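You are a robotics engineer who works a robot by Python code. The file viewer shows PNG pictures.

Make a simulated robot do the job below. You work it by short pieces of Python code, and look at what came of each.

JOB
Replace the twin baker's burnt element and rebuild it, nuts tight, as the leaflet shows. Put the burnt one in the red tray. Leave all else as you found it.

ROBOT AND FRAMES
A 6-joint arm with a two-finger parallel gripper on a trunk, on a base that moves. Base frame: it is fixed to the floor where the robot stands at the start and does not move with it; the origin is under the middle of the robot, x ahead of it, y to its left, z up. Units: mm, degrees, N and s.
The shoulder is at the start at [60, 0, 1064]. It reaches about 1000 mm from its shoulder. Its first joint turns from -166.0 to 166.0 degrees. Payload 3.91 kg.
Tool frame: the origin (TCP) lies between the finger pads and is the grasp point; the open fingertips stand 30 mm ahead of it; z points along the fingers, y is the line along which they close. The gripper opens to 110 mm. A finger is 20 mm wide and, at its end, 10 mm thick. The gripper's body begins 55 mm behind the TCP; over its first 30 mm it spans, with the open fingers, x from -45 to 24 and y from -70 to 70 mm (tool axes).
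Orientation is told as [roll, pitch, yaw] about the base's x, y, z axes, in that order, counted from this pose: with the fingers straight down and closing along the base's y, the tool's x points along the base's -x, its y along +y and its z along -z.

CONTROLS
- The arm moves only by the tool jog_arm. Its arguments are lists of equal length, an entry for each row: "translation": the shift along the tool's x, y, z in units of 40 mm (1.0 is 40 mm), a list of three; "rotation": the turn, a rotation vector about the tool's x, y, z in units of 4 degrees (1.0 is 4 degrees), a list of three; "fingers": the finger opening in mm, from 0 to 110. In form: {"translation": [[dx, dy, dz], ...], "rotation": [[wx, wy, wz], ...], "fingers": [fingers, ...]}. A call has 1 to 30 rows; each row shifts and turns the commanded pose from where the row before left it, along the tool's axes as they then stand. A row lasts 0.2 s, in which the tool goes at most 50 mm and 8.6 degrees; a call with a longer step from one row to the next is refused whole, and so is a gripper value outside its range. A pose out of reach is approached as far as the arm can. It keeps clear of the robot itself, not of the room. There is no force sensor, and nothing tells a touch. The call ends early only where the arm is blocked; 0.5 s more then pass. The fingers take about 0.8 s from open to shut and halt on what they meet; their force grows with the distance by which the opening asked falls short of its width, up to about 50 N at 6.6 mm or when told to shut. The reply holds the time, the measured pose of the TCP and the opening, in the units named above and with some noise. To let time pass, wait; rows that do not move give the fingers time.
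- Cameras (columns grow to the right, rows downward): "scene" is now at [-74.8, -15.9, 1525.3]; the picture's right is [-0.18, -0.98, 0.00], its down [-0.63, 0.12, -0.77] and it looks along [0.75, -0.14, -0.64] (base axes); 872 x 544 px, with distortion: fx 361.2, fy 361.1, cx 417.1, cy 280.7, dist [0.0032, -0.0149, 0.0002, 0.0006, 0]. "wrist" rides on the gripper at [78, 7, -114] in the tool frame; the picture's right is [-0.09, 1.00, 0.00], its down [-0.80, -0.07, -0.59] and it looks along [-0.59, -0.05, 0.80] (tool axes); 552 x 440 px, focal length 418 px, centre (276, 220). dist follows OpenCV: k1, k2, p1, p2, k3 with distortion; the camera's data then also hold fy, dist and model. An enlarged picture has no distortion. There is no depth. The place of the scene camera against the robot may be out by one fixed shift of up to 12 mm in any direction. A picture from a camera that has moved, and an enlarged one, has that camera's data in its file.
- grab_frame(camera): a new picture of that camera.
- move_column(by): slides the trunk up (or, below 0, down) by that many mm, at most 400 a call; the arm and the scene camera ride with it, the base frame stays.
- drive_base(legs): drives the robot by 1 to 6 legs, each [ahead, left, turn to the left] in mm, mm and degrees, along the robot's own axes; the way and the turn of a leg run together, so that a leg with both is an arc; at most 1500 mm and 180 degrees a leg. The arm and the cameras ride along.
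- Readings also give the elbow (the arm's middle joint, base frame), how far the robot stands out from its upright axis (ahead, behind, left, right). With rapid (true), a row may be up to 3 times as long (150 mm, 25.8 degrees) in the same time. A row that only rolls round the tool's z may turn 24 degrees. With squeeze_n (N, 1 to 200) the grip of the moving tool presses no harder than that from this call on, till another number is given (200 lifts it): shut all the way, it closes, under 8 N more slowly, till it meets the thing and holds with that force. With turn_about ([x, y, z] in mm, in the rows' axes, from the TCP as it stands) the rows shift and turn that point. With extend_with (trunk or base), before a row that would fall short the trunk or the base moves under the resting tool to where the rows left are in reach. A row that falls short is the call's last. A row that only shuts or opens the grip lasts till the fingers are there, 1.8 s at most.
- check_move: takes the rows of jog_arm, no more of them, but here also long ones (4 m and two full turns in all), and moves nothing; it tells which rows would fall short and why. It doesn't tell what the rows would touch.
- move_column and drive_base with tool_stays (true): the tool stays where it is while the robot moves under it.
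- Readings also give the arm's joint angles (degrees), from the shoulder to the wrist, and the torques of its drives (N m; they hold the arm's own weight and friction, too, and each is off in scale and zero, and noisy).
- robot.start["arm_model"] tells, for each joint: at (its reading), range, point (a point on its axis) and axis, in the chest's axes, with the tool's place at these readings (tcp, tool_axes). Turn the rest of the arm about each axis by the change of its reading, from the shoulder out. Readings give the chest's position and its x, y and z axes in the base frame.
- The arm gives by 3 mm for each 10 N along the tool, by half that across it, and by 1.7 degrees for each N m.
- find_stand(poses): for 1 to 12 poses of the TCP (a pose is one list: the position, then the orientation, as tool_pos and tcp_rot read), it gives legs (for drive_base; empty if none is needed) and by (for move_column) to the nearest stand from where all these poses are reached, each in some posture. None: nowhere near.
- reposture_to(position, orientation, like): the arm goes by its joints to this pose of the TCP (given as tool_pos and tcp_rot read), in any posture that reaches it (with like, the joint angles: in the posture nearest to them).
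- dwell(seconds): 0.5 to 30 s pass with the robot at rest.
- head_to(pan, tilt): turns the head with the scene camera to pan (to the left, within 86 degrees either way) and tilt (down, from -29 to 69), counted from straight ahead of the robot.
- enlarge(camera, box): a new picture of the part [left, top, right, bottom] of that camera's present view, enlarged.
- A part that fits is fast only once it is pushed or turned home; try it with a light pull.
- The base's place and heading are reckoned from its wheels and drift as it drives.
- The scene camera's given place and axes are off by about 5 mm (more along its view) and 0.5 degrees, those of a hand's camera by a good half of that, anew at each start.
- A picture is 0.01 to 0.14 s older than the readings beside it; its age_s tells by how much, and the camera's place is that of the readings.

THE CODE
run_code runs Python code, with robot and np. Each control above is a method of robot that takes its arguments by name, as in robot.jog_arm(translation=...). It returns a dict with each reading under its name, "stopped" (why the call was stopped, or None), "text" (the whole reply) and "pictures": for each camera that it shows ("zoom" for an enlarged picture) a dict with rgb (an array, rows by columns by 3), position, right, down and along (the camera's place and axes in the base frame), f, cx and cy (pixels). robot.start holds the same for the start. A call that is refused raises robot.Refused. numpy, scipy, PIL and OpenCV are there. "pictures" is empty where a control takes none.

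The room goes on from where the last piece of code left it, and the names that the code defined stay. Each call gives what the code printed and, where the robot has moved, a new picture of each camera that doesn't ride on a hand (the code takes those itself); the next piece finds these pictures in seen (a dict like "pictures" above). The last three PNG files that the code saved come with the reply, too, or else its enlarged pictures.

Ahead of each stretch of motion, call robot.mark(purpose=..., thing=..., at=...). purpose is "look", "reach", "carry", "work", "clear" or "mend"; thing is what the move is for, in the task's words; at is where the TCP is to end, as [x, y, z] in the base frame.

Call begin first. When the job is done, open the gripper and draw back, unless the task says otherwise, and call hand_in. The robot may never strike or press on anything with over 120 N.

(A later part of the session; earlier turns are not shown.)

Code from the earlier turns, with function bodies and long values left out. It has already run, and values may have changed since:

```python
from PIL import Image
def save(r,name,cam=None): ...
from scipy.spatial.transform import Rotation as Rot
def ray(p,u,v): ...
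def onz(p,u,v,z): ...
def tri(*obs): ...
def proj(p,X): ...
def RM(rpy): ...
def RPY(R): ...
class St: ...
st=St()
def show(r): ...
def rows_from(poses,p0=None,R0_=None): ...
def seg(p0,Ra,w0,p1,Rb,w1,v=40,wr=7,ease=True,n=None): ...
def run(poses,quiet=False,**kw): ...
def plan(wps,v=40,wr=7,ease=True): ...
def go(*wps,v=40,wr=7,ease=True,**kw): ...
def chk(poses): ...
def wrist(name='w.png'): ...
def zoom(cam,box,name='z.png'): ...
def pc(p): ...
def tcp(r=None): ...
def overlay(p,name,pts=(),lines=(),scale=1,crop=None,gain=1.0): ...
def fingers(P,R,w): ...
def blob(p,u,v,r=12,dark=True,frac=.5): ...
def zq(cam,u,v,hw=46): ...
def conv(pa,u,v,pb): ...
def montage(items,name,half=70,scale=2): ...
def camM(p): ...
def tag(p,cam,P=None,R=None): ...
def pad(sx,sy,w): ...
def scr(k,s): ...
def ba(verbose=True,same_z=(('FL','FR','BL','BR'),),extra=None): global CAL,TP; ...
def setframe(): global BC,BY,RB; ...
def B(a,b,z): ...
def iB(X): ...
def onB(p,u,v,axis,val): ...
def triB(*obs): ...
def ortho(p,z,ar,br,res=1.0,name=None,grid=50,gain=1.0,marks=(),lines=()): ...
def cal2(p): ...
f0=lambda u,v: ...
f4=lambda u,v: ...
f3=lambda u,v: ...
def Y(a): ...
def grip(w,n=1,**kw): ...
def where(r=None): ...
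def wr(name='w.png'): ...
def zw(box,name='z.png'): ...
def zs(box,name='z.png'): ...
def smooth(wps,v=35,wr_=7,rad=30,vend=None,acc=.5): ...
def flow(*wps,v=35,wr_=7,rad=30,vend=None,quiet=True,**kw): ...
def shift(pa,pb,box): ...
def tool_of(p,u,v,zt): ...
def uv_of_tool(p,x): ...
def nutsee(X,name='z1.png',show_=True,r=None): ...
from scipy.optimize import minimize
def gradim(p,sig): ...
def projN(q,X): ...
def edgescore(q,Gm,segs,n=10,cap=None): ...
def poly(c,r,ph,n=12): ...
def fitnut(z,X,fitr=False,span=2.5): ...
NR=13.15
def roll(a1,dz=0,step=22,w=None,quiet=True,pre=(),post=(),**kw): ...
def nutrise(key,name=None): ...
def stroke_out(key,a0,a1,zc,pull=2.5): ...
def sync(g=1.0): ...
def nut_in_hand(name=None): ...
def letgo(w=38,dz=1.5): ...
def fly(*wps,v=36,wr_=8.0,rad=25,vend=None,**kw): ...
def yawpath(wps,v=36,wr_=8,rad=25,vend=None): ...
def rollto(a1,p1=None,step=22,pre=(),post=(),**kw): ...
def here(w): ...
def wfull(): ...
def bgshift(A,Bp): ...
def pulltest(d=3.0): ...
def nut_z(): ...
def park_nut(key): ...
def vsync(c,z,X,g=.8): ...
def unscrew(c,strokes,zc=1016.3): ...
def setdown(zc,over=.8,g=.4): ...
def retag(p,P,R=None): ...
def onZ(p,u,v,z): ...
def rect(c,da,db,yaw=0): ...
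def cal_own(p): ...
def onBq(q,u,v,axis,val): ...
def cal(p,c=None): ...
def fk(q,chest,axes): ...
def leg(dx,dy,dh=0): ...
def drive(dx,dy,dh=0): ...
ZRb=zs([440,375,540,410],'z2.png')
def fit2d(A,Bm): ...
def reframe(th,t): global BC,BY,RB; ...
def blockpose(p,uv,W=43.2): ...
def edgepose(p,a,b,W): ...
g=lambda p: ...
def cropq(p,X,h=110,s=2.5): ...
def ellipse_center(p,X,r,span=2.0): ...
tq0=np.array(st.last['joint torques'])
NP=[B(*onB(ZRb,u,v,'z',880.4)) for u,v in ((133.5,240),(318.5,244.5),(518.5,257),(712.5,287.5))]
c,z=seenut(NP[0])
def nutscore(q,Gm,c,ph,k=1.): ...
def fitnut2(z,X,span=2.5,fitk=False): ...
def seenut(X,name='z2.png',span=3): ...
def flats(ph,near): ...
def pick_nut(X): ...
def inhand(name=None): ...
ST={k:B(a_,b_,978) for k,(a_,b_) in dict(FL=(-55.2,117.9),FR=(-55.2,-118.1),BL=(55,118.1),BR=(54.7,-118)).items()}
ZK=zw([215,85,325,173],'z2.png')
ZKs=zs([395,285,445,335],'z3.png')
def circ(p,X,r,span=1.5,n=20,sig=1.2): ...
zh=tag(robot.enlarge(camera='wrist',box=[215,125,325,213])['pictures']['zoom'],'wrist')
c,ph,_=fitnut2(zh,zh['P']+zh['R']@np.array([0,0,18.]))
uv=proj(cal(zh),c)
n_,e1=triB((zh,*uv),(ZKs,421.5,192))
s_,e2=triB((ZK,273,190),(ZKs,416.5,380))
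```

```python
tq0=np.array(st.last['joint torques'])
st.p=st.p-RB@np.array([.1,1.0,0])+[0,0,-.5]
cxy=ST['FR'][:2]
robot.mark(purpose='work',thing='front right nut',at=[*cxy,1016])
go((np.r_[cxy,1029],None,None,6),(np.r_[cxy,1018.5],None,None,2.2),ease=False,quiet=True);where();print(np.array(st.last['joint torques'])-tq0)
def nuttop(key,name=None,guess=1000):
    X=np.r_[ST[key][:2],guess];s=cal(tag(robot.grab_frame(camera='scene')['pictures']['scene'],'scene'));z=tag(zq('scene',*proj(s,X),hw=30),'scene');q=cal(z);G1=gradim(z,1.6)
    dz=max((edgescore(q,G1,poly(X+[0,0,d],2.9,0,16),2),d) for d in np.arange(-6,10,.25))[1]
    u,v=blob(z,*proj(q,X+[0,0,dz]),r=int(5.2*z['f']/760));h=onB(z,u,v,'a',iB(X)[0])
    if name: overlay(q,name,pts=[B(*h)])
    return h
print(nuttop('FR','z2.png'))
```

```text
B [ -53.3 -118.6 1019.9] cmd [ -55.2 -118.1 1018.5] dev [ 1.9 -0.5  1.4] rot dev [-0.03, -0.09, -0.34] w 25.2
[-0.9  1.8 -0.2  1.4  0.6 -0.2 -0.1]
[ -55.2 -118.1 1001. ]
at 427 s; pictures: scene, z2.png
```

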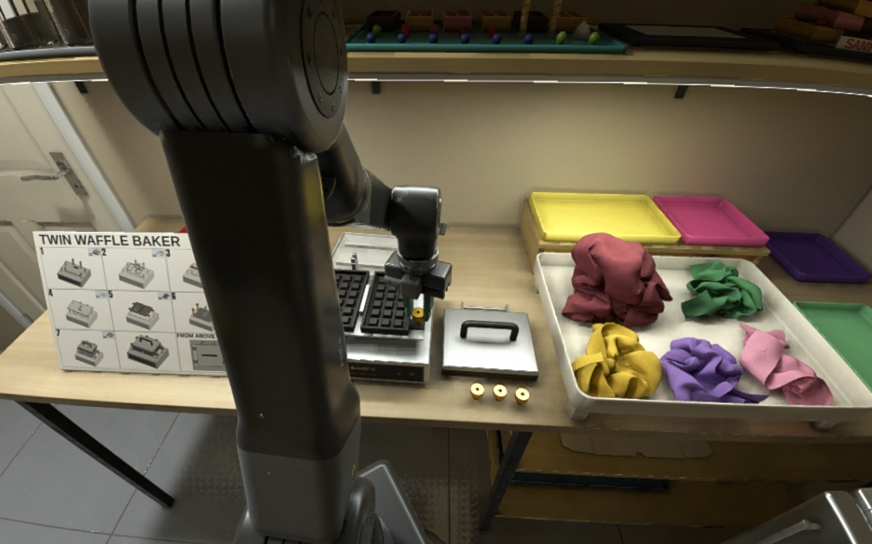

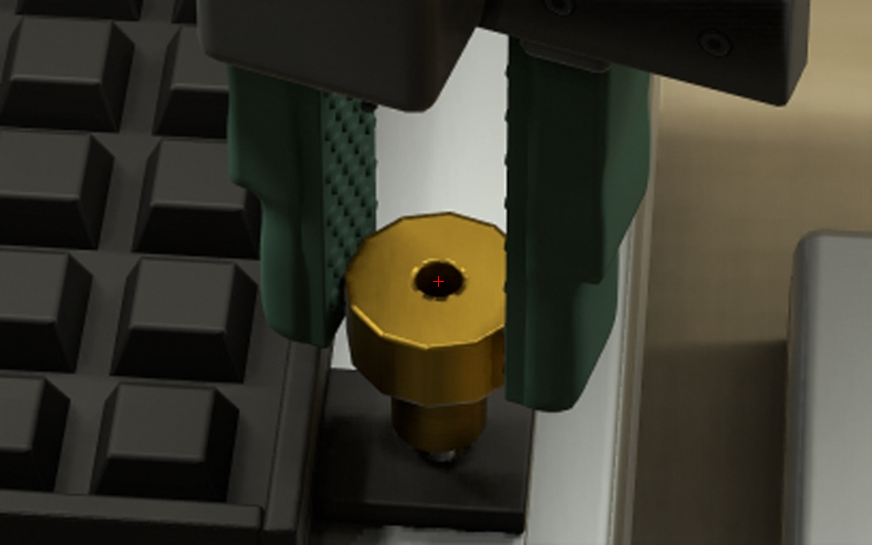

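```python
r=rollto(-166,np.r_[cxy,1017.4]);where();print(r['joint angles'][6],r['joint torques'][6],r['width'])
print(nuttop('FR','z2.png'))
```

```text
B [ -54.  -117.2 1018.4] cmd [ -55.2 -118.1 1017.4] dev [1.2 0.9 1. ] rot dev [0.0, 0.0, -0.24] w 25.1
163.7 -0.12 25.1
[ -55.2 -118.  1000.1]
at 431 s; pictures: scene, z2.png
```

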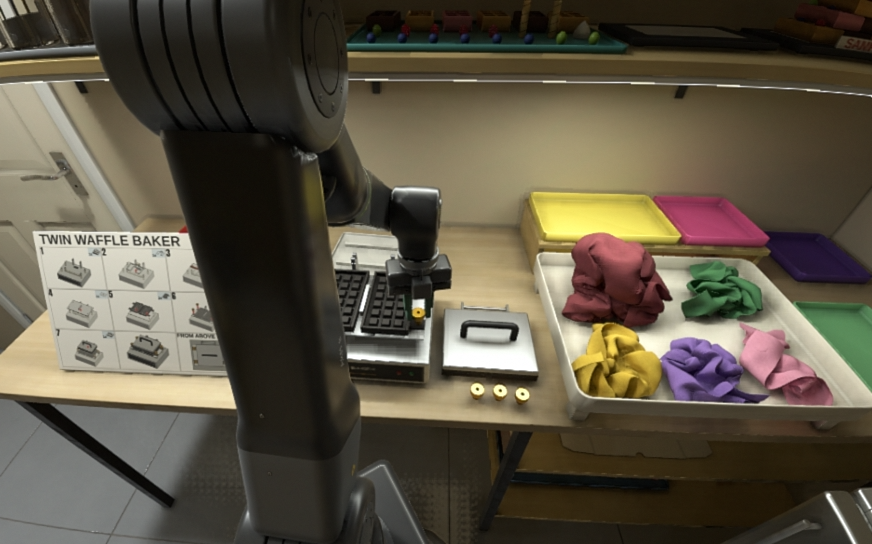

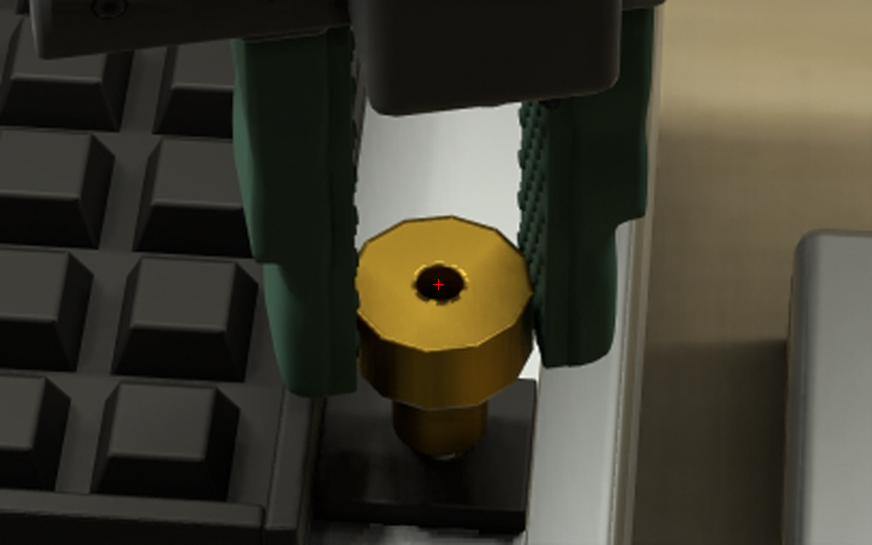

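```python
def stroke_in(cxy,a0,a1,top):
    rollto(a0,np.r_[cxy,top+19.2],pre=[here(36)])
    r=rollto(a1,np.r_[cxy,top+19.2-(a0-a1)/360-.6],pre=[here(0)])
    print('q7',r['joint angles'][6],'tq7',r['joint torques'][6],end='');where();return r
top=1000.1
for i in range(3):
    stroke_in(cxy,164,-166,top);top-=330/360
    print(nuttop('FR','z2.png',top))
```

```text
q7 164.0 tq7 -0.12  B [ -53.9 -118.1 1016.5] cmd [ -55.2 -118.1 1017.8] dev [ 1.3  0.  -1.3] rot dev [0.02, -0.1, -0.64] w 25.0
[ -55.2 -118.   999.2]
q7 163.8 tq7 -0.09  B [ -55.2 -117.5 1015.3] cmd [ -55.2 -118.1 1016.9] dev [-0.   0.6 -1.6] rot dev [0.18, 0.13, -0.34] w 24.8
[ -55.2 -118.1  998.3]
q7 163.8 tq7 -0.03  B [ -53.7 -118.1 1013.8] cmd [ -55.2 -118.1 1016. ] dev [ 1.5  0.  -2.2] rot dev [0.02, -0.1, -0.34] w 24.7
[ -55.2 -118.   997.4]
at 456 s; pictures: scene, z2.png
```

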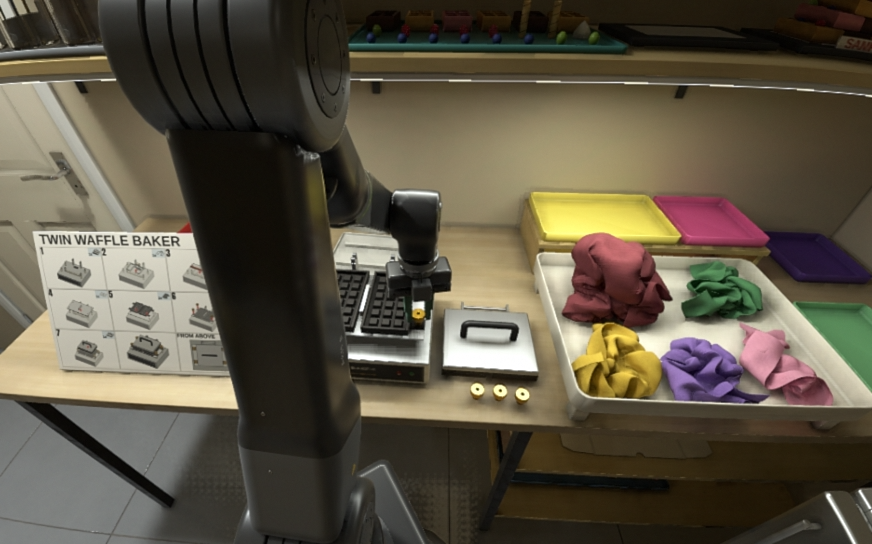

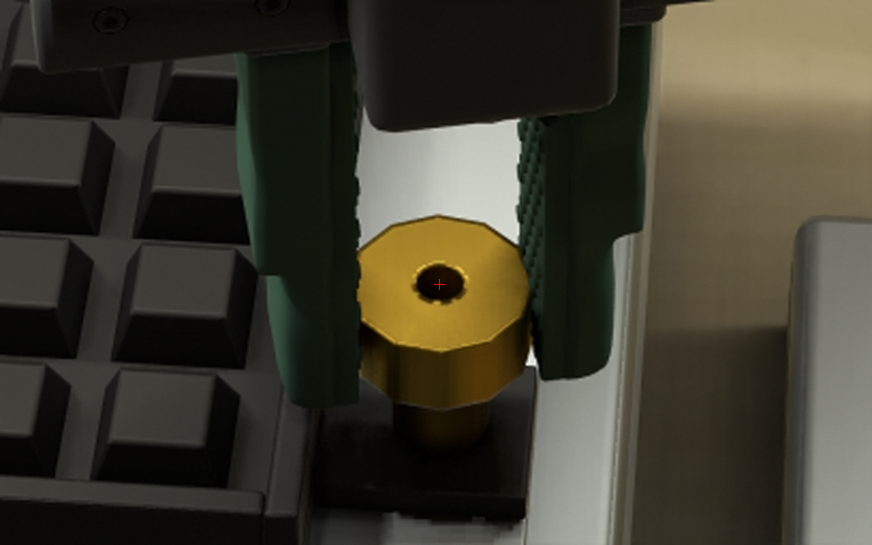

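```python
st.p=st.p+[0,0,-1.3]
def phase_in_hand():
    z=tag(robot.enlarge(camera='wrist',box=[215,125,325,213])['pictures']['zoom'],'wrist')
    c,ph,_=fitnut(z,z['P']+z['R']@np.array([0,0,18.5]),span=1.5);return round((ph-RPY(z['R'])[2])%30,1)
def tinfo():
    r=st.last;P,R=tcp();e=np.degrees(Rot.from_matrix(R@st.R.T).as_rotvec())[2]
    ph=phase_in_hand();print('a',round(st.a,1),'tq7',r['joint torques'][6],'lag',round(e,2),'w',r['width'],'phase',ph);return r['joint torques'][6],e,ph
rollto(164,np.r_[cxy,1016.4],pre=[here(36)])
rollto(84,np.r_[cxy,1016],pre=[here(0)]);tinfo()
for i in range(8):
    rollto(st.a-12,step=6);t,e,ph=tinfo()
    if abs(t)>.3 or e>.8: break
ZF=zw([190,110,340,230],'z1.png')
```

```text
a 84 tq7 -0.07 lag -0.34 w 25.1 phase 28.3
a 72 tq7 -0.04 lag -0.14 w 25.1 phase 27.9
a 60 tq7 -0.01 lag -0.34 w 25.1 phase 27.9
a 48 tq7 -0.07 lag -0.14 w 25.1 phase 27.6
a 36 tq7 0.02 lag -0.24 w 25.1 phase 27.8
a 24 tq7 0.1 lag -0.04 w 25.0 phase 28.2
a 12 tq7 0.13 lag 0.06 w 25.0 phase 29.0
a 0 tq7 0.34 lag 0.16 w 25.0 phase 0.6
at 467 s; pictures: scene, z1.png
```

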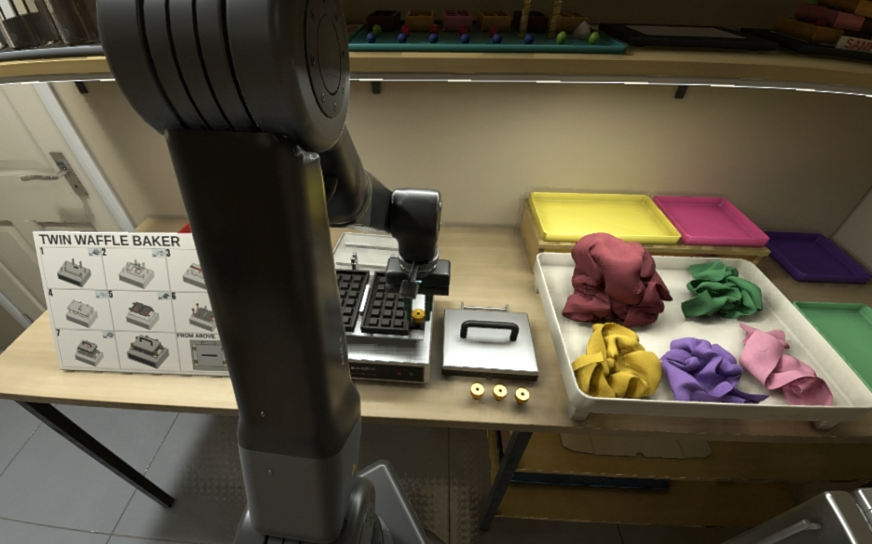

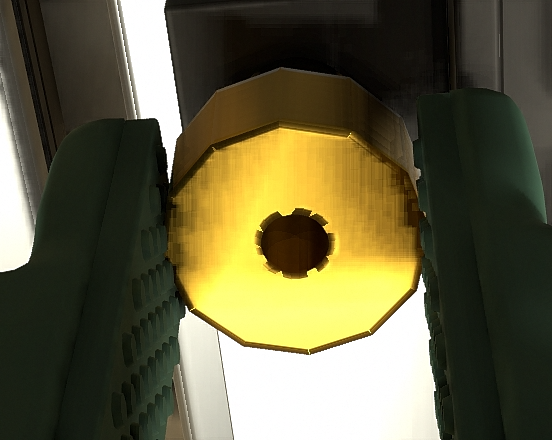

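```python
prev=0.6
for i in range(5):
    rollto(st.a-10,step=5);t,e,ph=tinfo();slip=(ph-prev)%30;prev=ph
    if t>.8 or 6<slip<20: break
where()
ZF=zw([190,110,340,230],'z1.png');print(nuttop('FR','z2.png',997))
```

```text
a -10 tq7 0.41 lag 0.56 w 25.1 phase 1.7
a -20 tq7 0.62 lag 0.86 w 25.3 phase 3.5
a -30 tq7 0.32 lag 0.26 w 25.7 phase 15.1
  B [ -54.6 -118.1 1016. ] cmd [ -55.2 -118.1 1016. ] dev [ 0.6 -0.   0. ] rot dev [-0.11, -0.17, 0.26] w 25.7
[ -55.2 -118.1  996.9]
at 469 s; pictures: scene, z1.png, z2.png
```

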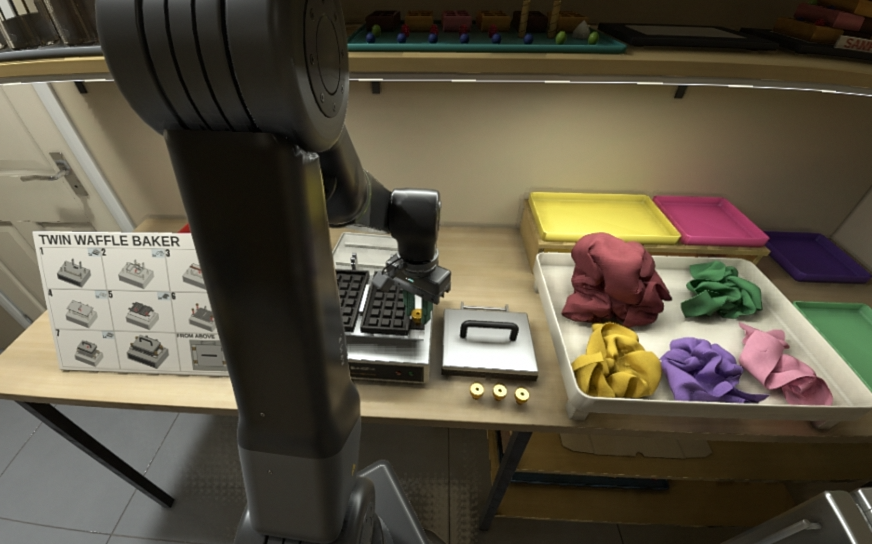

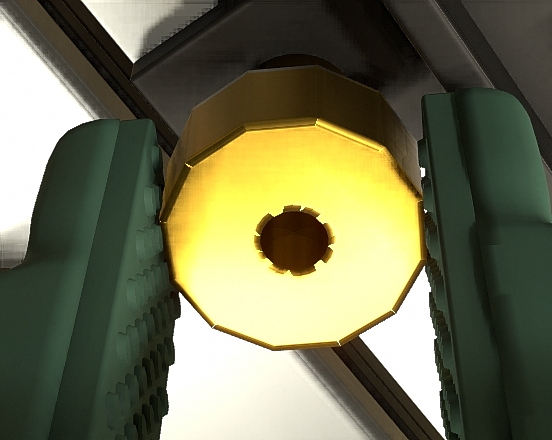

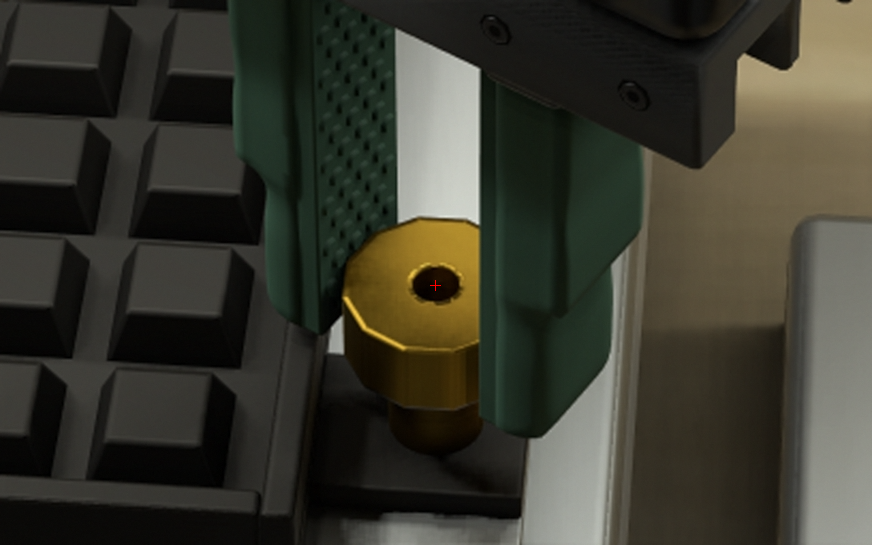

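```python
def hover_measure(key):
    P,R=tcp();zh=tag(robot.enlarge(camera='wrist',box=[215,125,325,213])['pictures']['zoom'],'wrist')
    c,ph,_=fitnut2(zh,P+R@np.array([0,0,18.]));uvn=proj(cal(zh),c)
    zk=tag(robot.enlarge(camera='wrist',box=[215,85,325,173])['pictures']['zoom'],'wrist')
    uvs=circ(zk,ST[key],2.05,span=2.75,sig=1.5)
    s=cal(tag(robot.grab_frame(camera='scene')['pictures']['scene'],'scene'));zc=tag(zq('scene',*proj(s,ST[key]+[0,0,26]),hw=40),'scene');q=cal(zc)
    u0=circ(zc,c,3.0,span=3,sig=1.6);uvn2=blob(zc,*u0,r=int(5.2*zc['f']/760));uvs2=circ(zc,ST[key],2.05,span=.75)
    n_,e1=triB((zh,*uvn),(zc,*uvn2));s_,e2=triB((zk,*uvs),(zc,*uvs2))
    print('nut',n_,e1,'in tool',R.T@(B(*n_)-P),'stud',s_,e2,'diff',s_-n_)
    montage([(zh,*uvn),(zk,*uvs),(zc,*uvn2),(zc,*uvs2)],'z1.png',half=65,scale=2);Image.fromarray(zc['rgb']).save('z2.png');Image.fromarray(zk['rgb']).save('z3.png')
    return n_,s_
def next_nut(X,key,a1,label,prev):
    robot.mark(purpose='clear',thing=prev,at=(st.p+[0,0,40]).tolist())
    letgo(38,dz=0)
    robot.mark(purpose='reach',thing='nut',at=(X+[0,0,19]).tolist())
    b=iB(X);fly((st.p+[0,0,40],),(B(-110,(b[1]+iB(st.p)[1])/2-40,1058),(st.a+90)/2+15),(np.r_[X[:2],1000],90,38),(np.r_[X[:2],922],),v=34,rad=18)
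    pick_nut(X);print(inhand())
    robot.mark(purpose='carry',thing=label,at=(ST[key]+[0,0,42]).tolist())
    fly((st.p+[0,0,70],),(B(-115,b[1]+60,1062),(st.a+a1)/2-15),(np.r_[ST[key][:2],1064],a1-1),(np.r_[ST[key][:2],1046],a1),v=34,rad=18)
    show(st.last);return hover_measure(key)
n_,s_=next_nut(NP[1],'BL',191,'rear left nut','front right nut')
```

```text
B [-140.1 -239.7  919.3] cmd [-140.7 -241.5  922. ] dev [ 0.6  1.8 -2.7] rot dev [0.11, 0.09, -0.14] w 37.9
nut [-140.6 -242.2  880.4] offset [ -0.5  -2.4 -38.9] yaw 83.0
  B [-140.6 -244.7  897.6] cmd [-141.1 -243.9  899.2] dev [ 0.5 -0.8 -1.6] rot dev [-0.04, -0.2, -0.52] w 35.7
  B [-142.5 -243.9  898.8] cmd [-141.1 -243.9  899.2] dev [-1.3  0.  -0.4] rot dev [-0.04, -0.2, -0.42] w 25.6
(array([ 0.2,  0.2, 15.6]), array([-1.9, -0. , 19. ]))
  B [  57.   115.8 1045.9] cmd [  55.   118.1 1046. ] dev [ 2.  -2.3 -0.1] rot dev [-0.21, 0.08, -0.54] w 25.6
t 482.1 pos [686.7, -23.9, 1045.9] rot [0.2, -0.1, -173.8] w 25.6 stop None 
  q [10.0, 35.4, 0.0, 78.8, -0.2, 65.9, -166.1] 
  tq [0.1, -20.91, -0.05, -7.0, -0.76, -0.01, -0.02]
nut [  54.5  115.8 1027.1] [0.6, 0.6] in tool [-2.4 -0.6 18.8] stud [ 55.4 117.5 978.5] [0.6, 0.6] diff [  1.    1.7 -48.7]
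at 482 s; pictures: scene, z1.png, z2.png, z3.png
```

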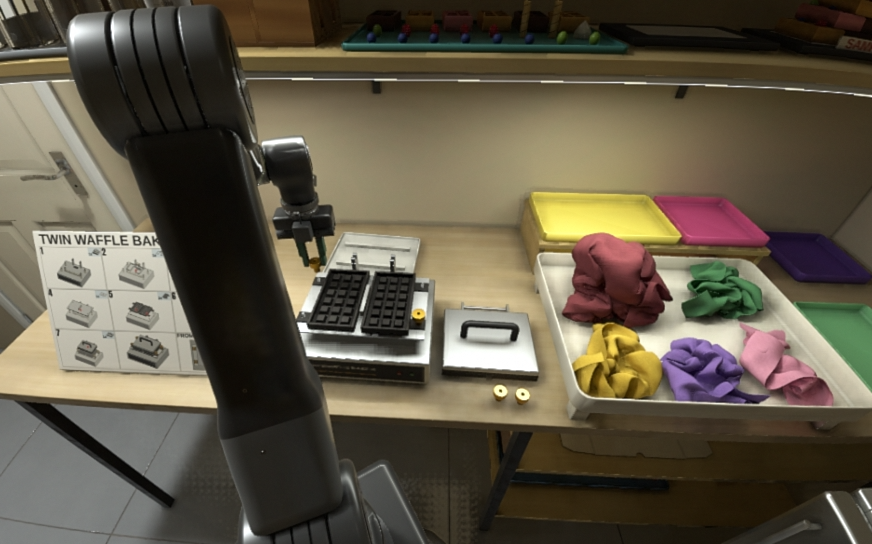

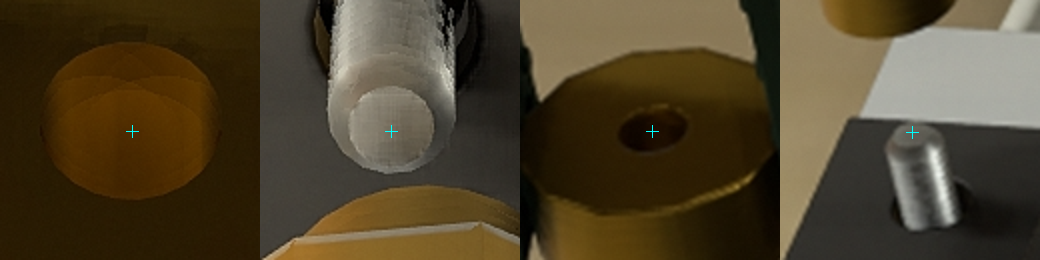

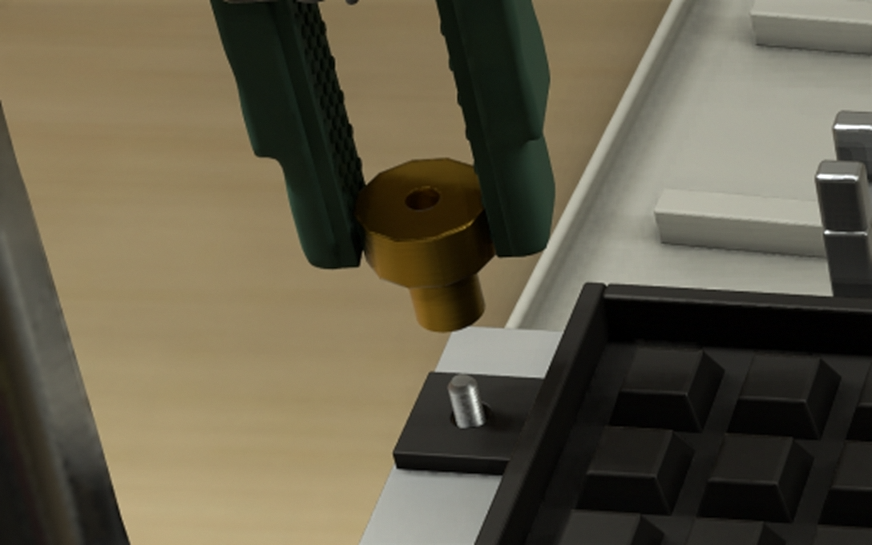

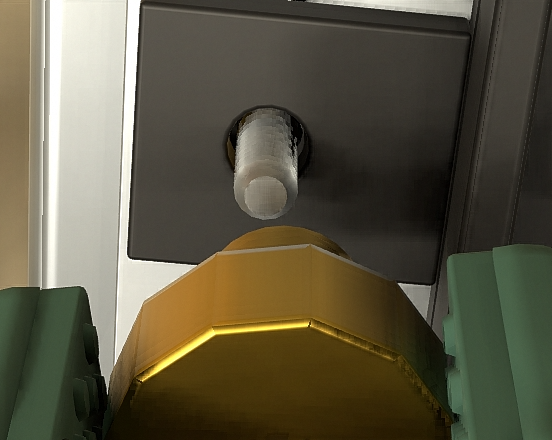

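```python
def put_on(key,n_,s_,ecc):
    cxy=ST[key][:2];d=RB@(s_-n_);e=st.R@np.array([ecc[0],ecc[1],0])
    ztop=978-d[2];zt=st.last['tool_pos'][2]-n_[2]      # nut's top now, and its depth below the TCP
    st.p=np.r_[cxy-d[:2]-e[:2],ztop+zt];tq0=np.array(st.last['joint torques'])
    go((np.r_[cxy-e[:2],1010.5+zt],None,None,6),(np.r_[cxy-e[:2],1001+zt-1.6],None,None,2.2),ease=False,quiet=True);where();print('dtq',np.array(st.last['joint torques'])-tq0)
    return zt
def roll_ecc(a1,cxy,ecc,z1,step=22):
    d=a1-st.a;n=int(np.ceil(abs(d)/step))+1;w=np.ones(n);w[0]=w[-1]=.5;s=np.cumsum(w)/w.sum();P=[]
    for t in s:
        R=st.R@Rot.from_rotvec([0,0,-np.radians(d*t)]).as_matrix();e=R@np.array([ecc[0],ecc[1],0]);P.append((np.r_[cxy-e[:2],st.p[2]+(z1-st.p[2])*t],R,0))
    r=run(P,quiet=True);st.a=a1;where();return r
st.R=Rot.from_rotvec(np.radians([0,0,-.3])).as_matrix()@st.R;st.a-=.3
robot.mark(purpose='work',thing='rear left nut',at=[*ST['BL'][:2],1016])
ecc=(-2.1,0);zt=put_on('BL',n_,s_,ecc)
h=nuttop('BL','z2.png');print(h)
```

```text
B [  57.4  117.9 1018.9] cmd [  57.1  118.5 1018.2] dev [ 0.3 -0.6  0.7] rot dev [-0.31, 0.07, -0.24] w 25.3
dtq [-0.1  0.8 -0.4  1.1  0.4 -0.3 -0.1]
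[  55.   118.2 1007.7]
at 484 s; pictures: scene, z2.png
```

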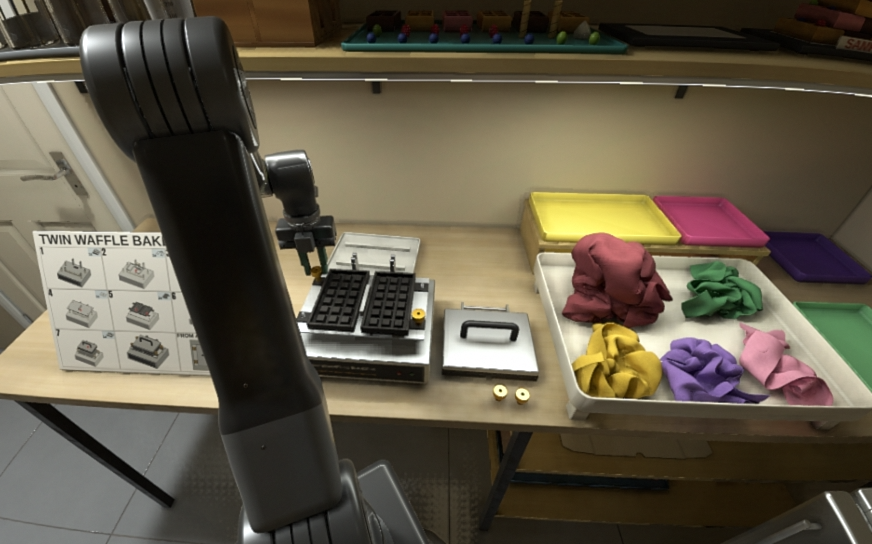

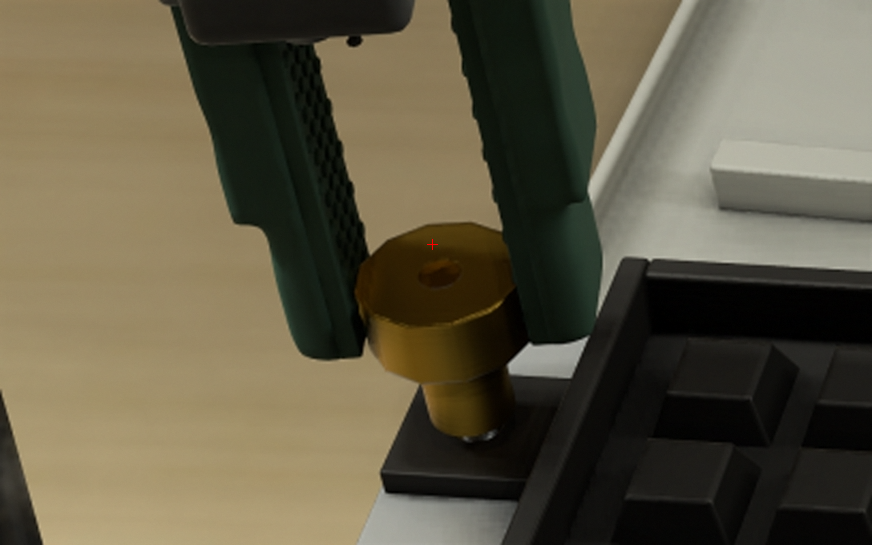

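```python
def nuttop(key,name=None,guess=1000):
    X=np.r_[ST[key][:2],guess];s=cal(tag(robot.grab_frame(camera='scene')['pictures']['scene'],'scene'));z=tag(zq('scene',*proj(s,X),hw=30),'scene');q=cal(z);G1=gradim(z,1.3)
    sc=lambda d,ph,db:edgescore(q,G1,poly(X+RB@np.array([0,db,d]),12.9,ph),6)+.5*edgescore(q,G1,poly(X+RB@np.array([0,db,d]),3.3,0,16),2)
    b=max((sc(d,ph,0),d,ph) for d in np.arange(-4,6,.25) for ph in range(0,30,5))
    x0=np.array([b[1],b[2]/10,0]);x=minimize(lambda x:-sc(x[0],x[1]*10,x[2]),x0,method='Nelder-Mead',options=dict(initial_simplex=np.vstack([x0,x0+.15*np.eye(3)]),xatol=.01)).x
    c=X+RB@np.array([0,x[2],x[0]])
    if name: overlay(q,name,pts=[c],lines=poly(c,12.9,x[1]*10),gain=1.6)
    return iB(c)
h=nuttop('BL','z1.png');print(h,'FR',nuttop('FR',None,997))
cxy=ST['BL'][:2]
if abs(h[2]-1001)<.8:
    try: roll_ecc(-139,cxy,ecc,st.p[2]-1.3)
    except robot.Refused as e:
        print(e);roll_ecc(-139,cxy,ecc,st.p[2]-1.3,step=8.4)
    print(st.last['joint angles'][6],st.last['joint torques'][6],nuttop('BL','z2.png'))
```

```text
[  55.   118.5 1001.7] FR [ -55.2 -118.   997.1]
  B [  55.7  119.4 1017.6] cmd [  56.6  119.5 1016.9] dev [-0.9 -0.1  0.7] rot dev [-0.12, 0.16, -0.04] w 25.2
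163.5 -0.05 [  55.   118.1 1000.7]
at 488 s; pictures: scene, z1.png, z2.png
```

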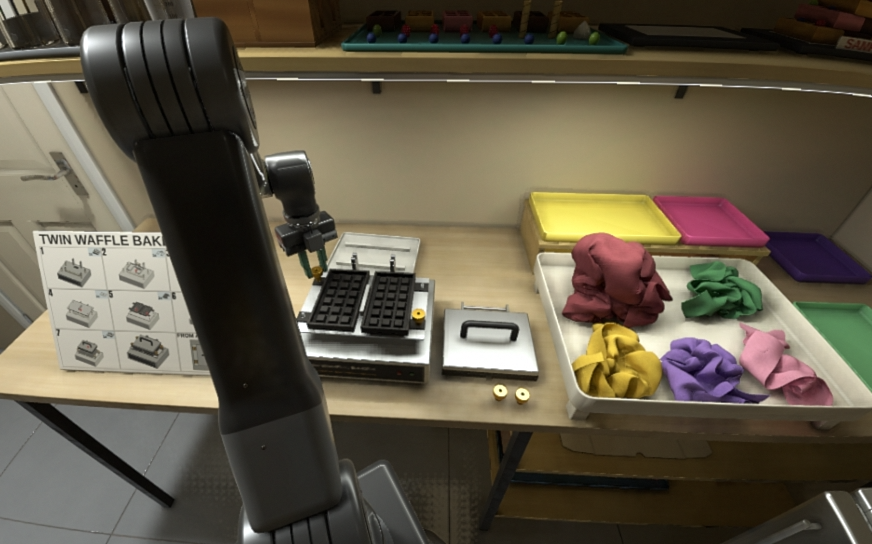

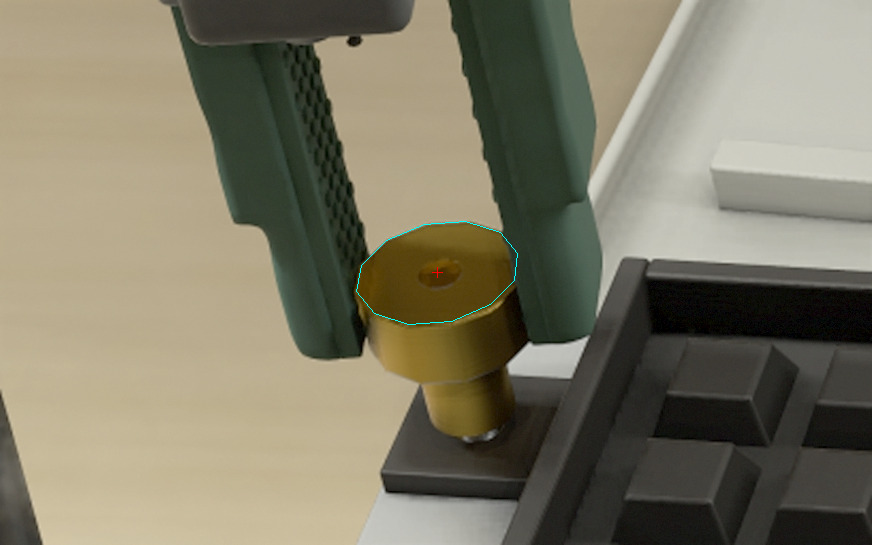

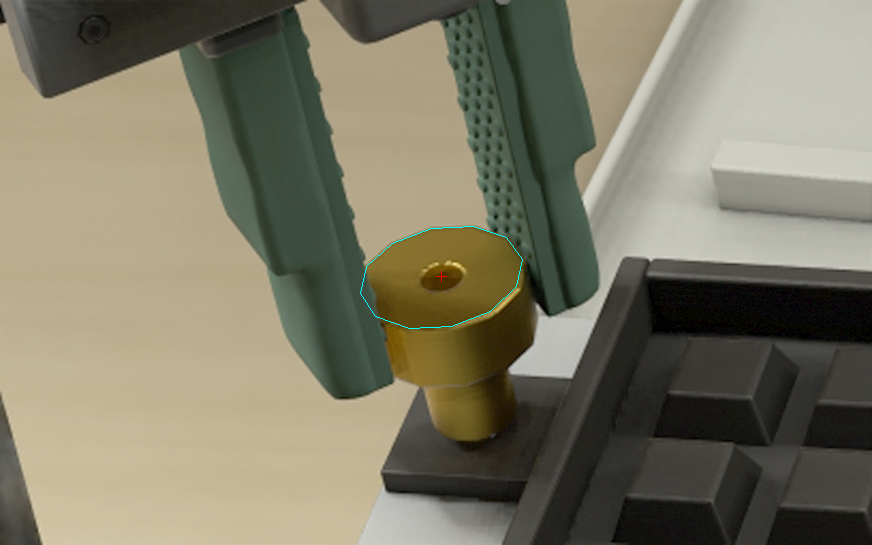

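```python
def run_down(key,a0,a1,n=3):
    cxy=ST[key][:2];top=1000.1;h0=nuttop(key,None,top)[2]
    for i in range(n):
        stroke_in(cxy,a0,a1,top-.4);top-=(a0-a1)/360
        P,_=tcp();st.p[2]+=.3*(P[2]-st.p[2])
        h=nuttop(key,'z2.png',top);print(h);assert .5<h0-h[2]<1.4,'not going down';h0=h[2]
def tighten(key,a0):
    cxy=ST[key][:2]
    rollto(a0,np.r_[cxy,1016.3],pre=[here(36)])
    rollto(a0-160,np.r_[cxy,1015.7],pre=[here(0)],step=20);t,e,prev=tinfo();tmax=t
    for i in range(7):
        rollto(st.a-12,step=6);t,e,ph=tinfo();slip=(ph-prev)%30;prev=ph;tmax=max(t,tmax)
        if t>.75 or (7<slip<22 and tmax>.35): break
    where();print('max torque',tmax,nuttop(key,'z2.png',997))
run_down('BL',191,-139);tighten('BL',191)
```

```text
q7 163.6 tq7 -0.03  B [  55.3  118.  1018.7] cmd [  55.   118.1 1017.4] dev [ 0.3 -0.1  1.3] rot dev [-0.2, 0.1, -0.14] w 24.9
[ 55.  118.2 999.7]
q7 163.6 tq7 -0.02  B [  55.5  119.7 1016.3] cmd [  55.   118.1 1016.5] dev [ 0.5  1.6 -0.2] rot dev [-0.08, -0.06, -0.14] w 25.1
[ 55.  118.2 998.9]
q7 163.7 tq7 -0.16  B [  55.   118.4 1013.4] cmd [  55.   118.1 1015.6] dev [-0.   0.3 -2.2] rot dev [0.14, -0.02, -0.24] w 24.8
[ 55.  118.2 998. ]
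a 31 tq7 0.36 lag 0.36 w 24.7 phase 29.5
a 19 tq7 0.45 lag 1.06 w 24.8 phase 1.8
a 7 tq7 0.56 lag 1.06 w 25.2 phase 3.7
a -5 tq7 0.2 lag 0.16 w 26.0 phase 17.6
  B [  55.5  118.4 1014.3] cmd [  55.   118.1 1015.7] dev [ 0.5  0.3 -1.4] rot dev [-0.21, -0.07, 0.16] w 26.0
max torque 0.56 [ 55.  118.3 997.6]
at 523 s; pictures: scene, z2.png
```

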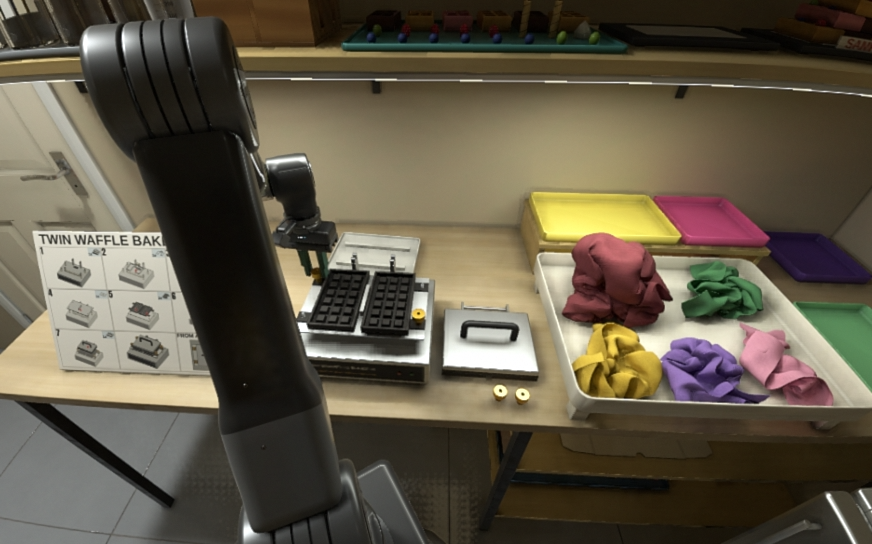

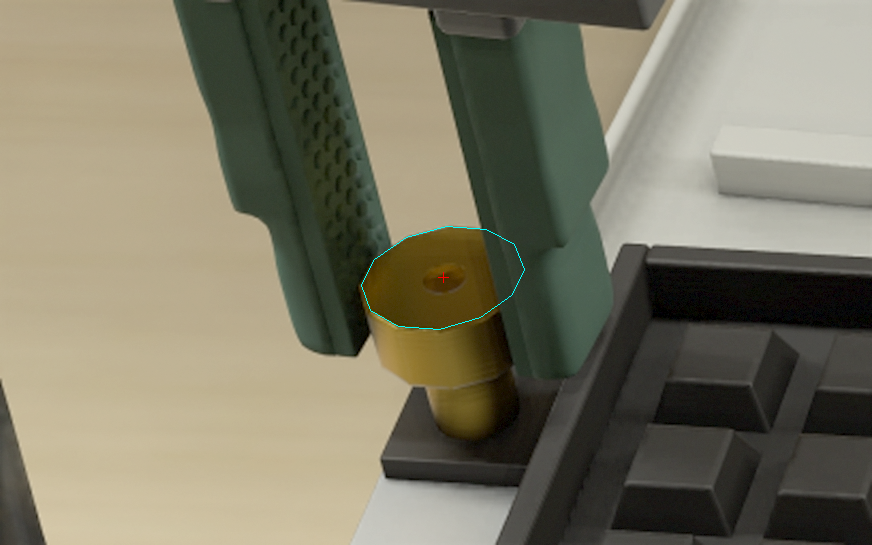

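```python
def pick_nut(X):
    c,z,ph=seenut(X);a=flats(ph,90);zb=.5*(z['P'][2]+st.p[2]-.5);q=cal(z)['position']
    c=q+(c-q)*(q[2]-c[2]+zb-z['P'][2])/(q[2]-c[2]);d=c-z['P'];print('offset',RB.T@d,'yaw',round(a,1))
    tgt=np.r_[st.p[:2]+d[:2],899.2];st.p[2]=zb
    fly((np.r_[tgt[:2],911],a,36),(tgt,),v=9,rad=4)
    run([here(0)],quiet=True);where()
n_,s_=next_nut(NP[2],'BR',164,'rear right nut','rear left nut')
```

```text
B [-140.6 -285.7  919.8] cmd [-140.3 -286.3  922. ] dev [-0.2  0.6 -2.2] rot dev [-0.11, -0.09, -0.24] w 37.8
offset [  0.8  -2.1 -40.3] yaw 89.0
  B [-139.4 -288.1  899.2] cmd [-139.6 -288.4  899.2] dev [0.1 0.3 0. ] rot dev [0.0, 0.0, 0.13] w 36.3
  B [-139.6 -288.9  898.7] cmd [-139.6 -288.4  899.2] dev [-0.1 -0.5 -0.5] rot dev [0.11, 0.09, 0.13] w 25.1
(array([ 0.2,  0.3, 16.9]), array([-1. ,  0.1, 19. ]))
  B [  52.6 -118.  1047.1] cmd [  54.7 -118.  1046. ] dev [-2.1  0.   1.1] rot dev [-0.15, 0.16, -0.34] w 25.1
t 534.8 pos [665.0, -256.7, 1047.1] rot [0.2, -0.1, 159.4] w 25.1 stop None 
  q [36.1, 33.1, 0.0, 82.2, -0.3, 64.6, -165.4] 
  tq [0.33, -19.99, -0.34, -6.87, -0.65, -0.08, -0.09]
nut [  51.8 -117.8 1029.5] [0.2, 0.2] in tool [-0.8 -0.  17.6] stud [  54.  -118.3  979. ] [0.3, 0.3] diff [  2.2  -0.5 -50.6]
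at 535 s; pictures: scene, z1.png, z2.png, z3.png
```

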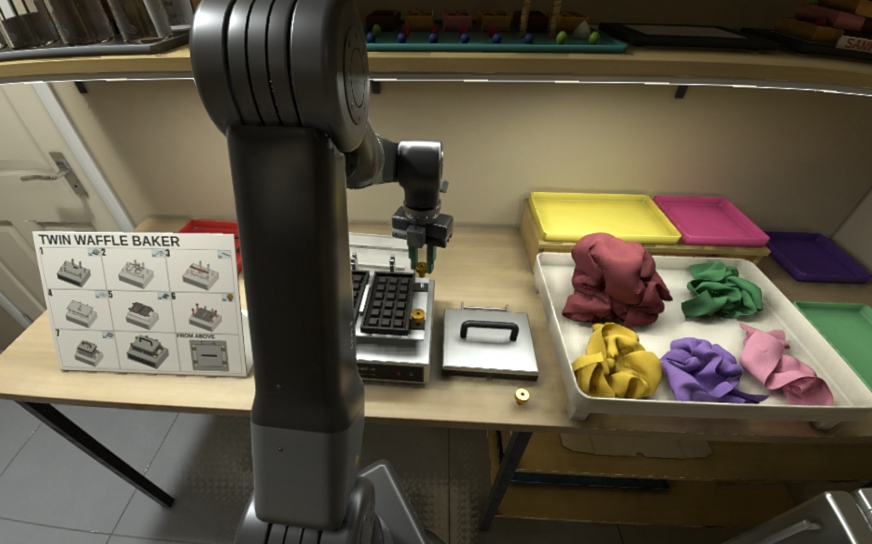

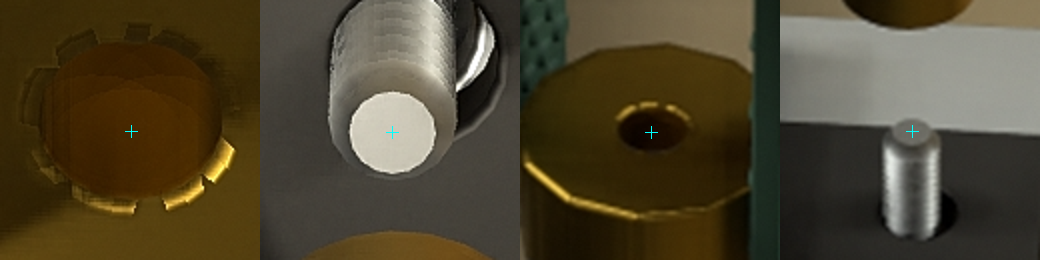

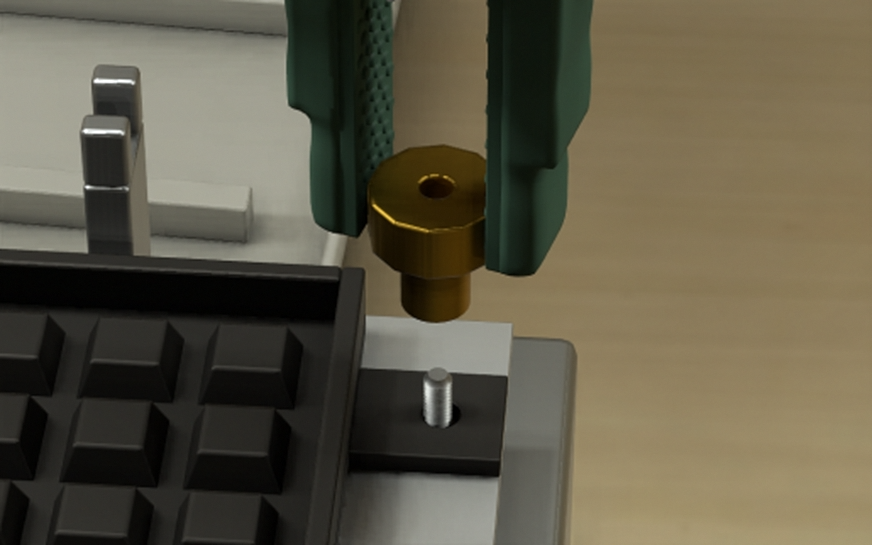

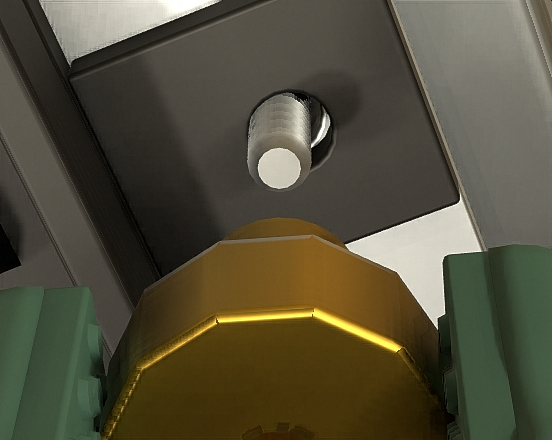

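```python
robot.mark(purpose='work',thing='rear right nut',at=[*ST['BR'][:2],1016])
ecc=(-.6,0);zt=put_on('BR',n_,s_,ecc)
h=nuttop('BR','z1.png');print(h);cxy=ST['BR'][:2]
assert abs(h[2]-1001.2)<.9
roll_ecc(-166,cxy,ecc,st.p[2]-1.3)
h1=nuttop('BR','z2.png');print(st.last['joint angles'][6],st.last['joint torques'][6],h1)
assert .5<h[2]-h1[2]<1.4
run_down('BR',164,-166);tighten('BR',164)
```

```text
B [  56.  -118.2 1018.8] cmd [  55.3 -118.2 1017. ] dev [ 0.8 -0.1  1.8] rot dev [-0.15, 0.16, -0.44] w 25.1
dtq [-1.5  2.2 -0.1  2.   0.4 -0.2  0.1]
[  54.7 -117.9 1001.6]
  B [  56.5 -117.4 1018. ] cmd [  55.3 -117.9 1015.7] dev [1.2 0.5 2.3] rot dev [0.02, -0.1, -0.14] w 25.1
164.2 -0.04 [  54.7 -118.  1000.7]
q7 164.1 tq7 -0.01  B [  56.3 -117.  1017.5] cmd [  54.7 -118.  1017.4] dev [1.6 1.  0.1] rot dev [0.0, 0.0, -0.14] w 24.7
[  54.7 -118.1  999.9]
q7 164.1 tq7 -0.14  B [  55.6 -116.8 1016.4] cmd [  54.7 -118.  1016.5] dev [ 0.9  1.2 -0.1] rot dev [0.1, 0.02, -0.04] w 25.0
[  54.7 -118.   999. ]
q7 164.2 tq7 -0.1  B [  56.  -117.9 1013.1] cmd [  54.7 -118.  1015.6] dev [ 1.3  0.1 -2.5] rot dev [0.02, -0.1, -0.24] w 24.9
[  54.7 -117.9  998. ]
a 4 tq7 0.11 lag 0.46 w 25.1 phase 5.6
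a -8 tq7 0.22 lag 0.76 w 25.1 phase 6.4
a -20 tq7 0.4 lag 0.96 w 25.2 phase 8.4
a -32 tq7 0.37 lag 0.96 w 25.5 phase 14.6
a -44 tq7 0.13 lag 0.56 w 26.0 phase 25.9
  B [  55.6 -118.5 1014.1] cmd [  54.7 -118.  1015.7] dev [ 0.9 -0.5 -1.6] rot dev [-0.36, -0.05, 0.56] w 26.0
max torque 0.4 [  54.7 -117.9  997.4]
at 576 s; pictures: scene, z1.png, z2.png
```

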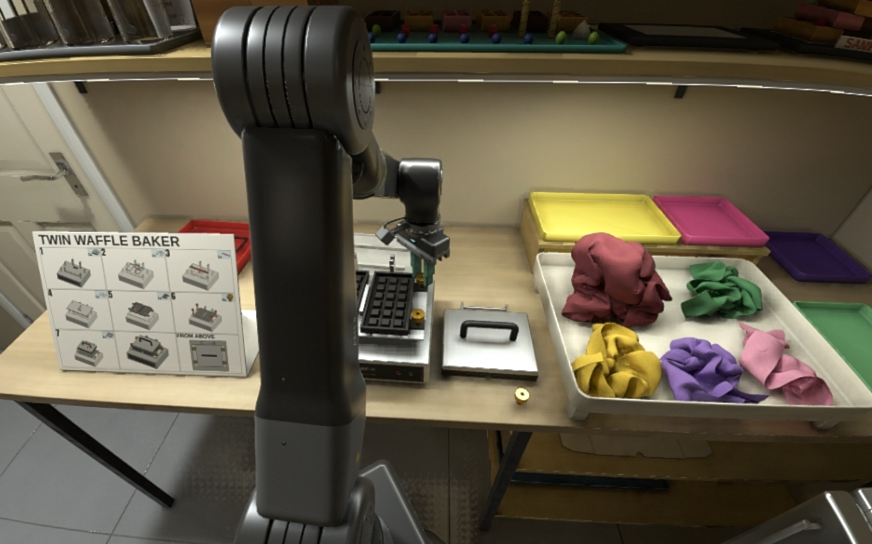

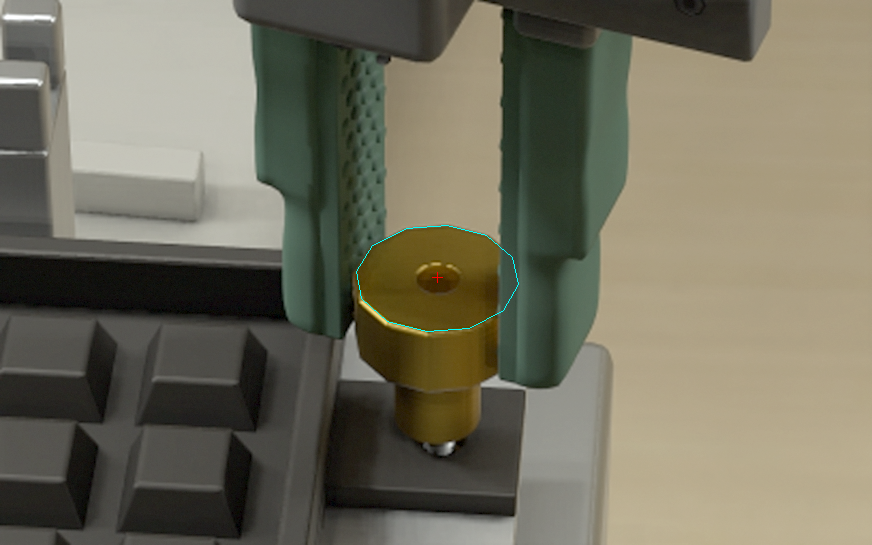

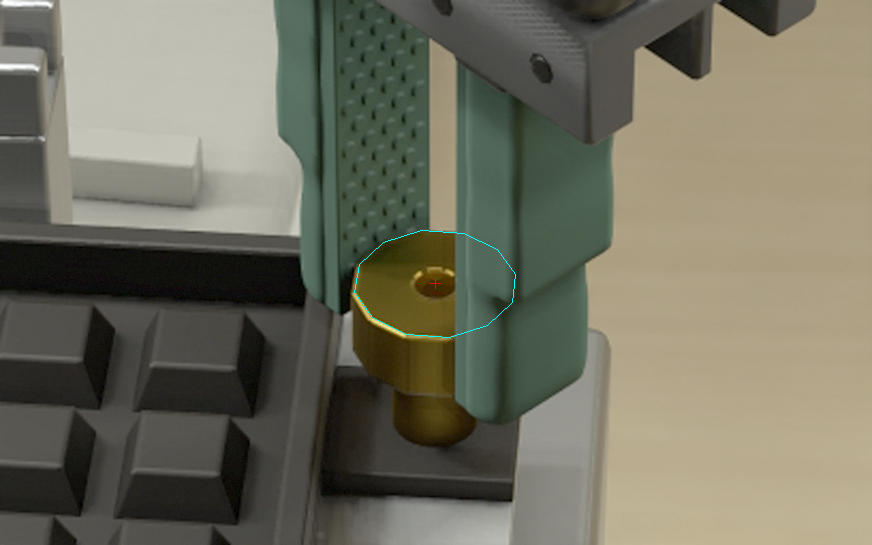

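```python
print(st.a, iB(st.p), st.w)
print(ST, NP)
```

```text
-44 [  54.7 -118.  1015.7] 0
{'FL': array([575. , -13.5, 978. ]), 'FR': array([ 557.5, -248.8,  978. ]), 'BL': array([684.9, -21.4, 978. ]), 'BR': array([ 667.1, -256.9,  978. ])} [array([ 464.1, -323.7,  880.4]), array([ 463.1, -365.5,  880.4]), array([ 460.1, -410.2,  880.4]), array([ 452.7, -452.3,  880.4])]
at 576 s; pictures: none, as the robot has not moved
```

```python
tinfo()
wr('w.png')
print(nuttop('BR','z2.png',997))
```

```text
a -44 tq7 0.13 lag 0.56 w 26.0 phase 26.0
[  54.7 -117.9  997.4]
at 576 s; pictures: w.png, z2.png
```

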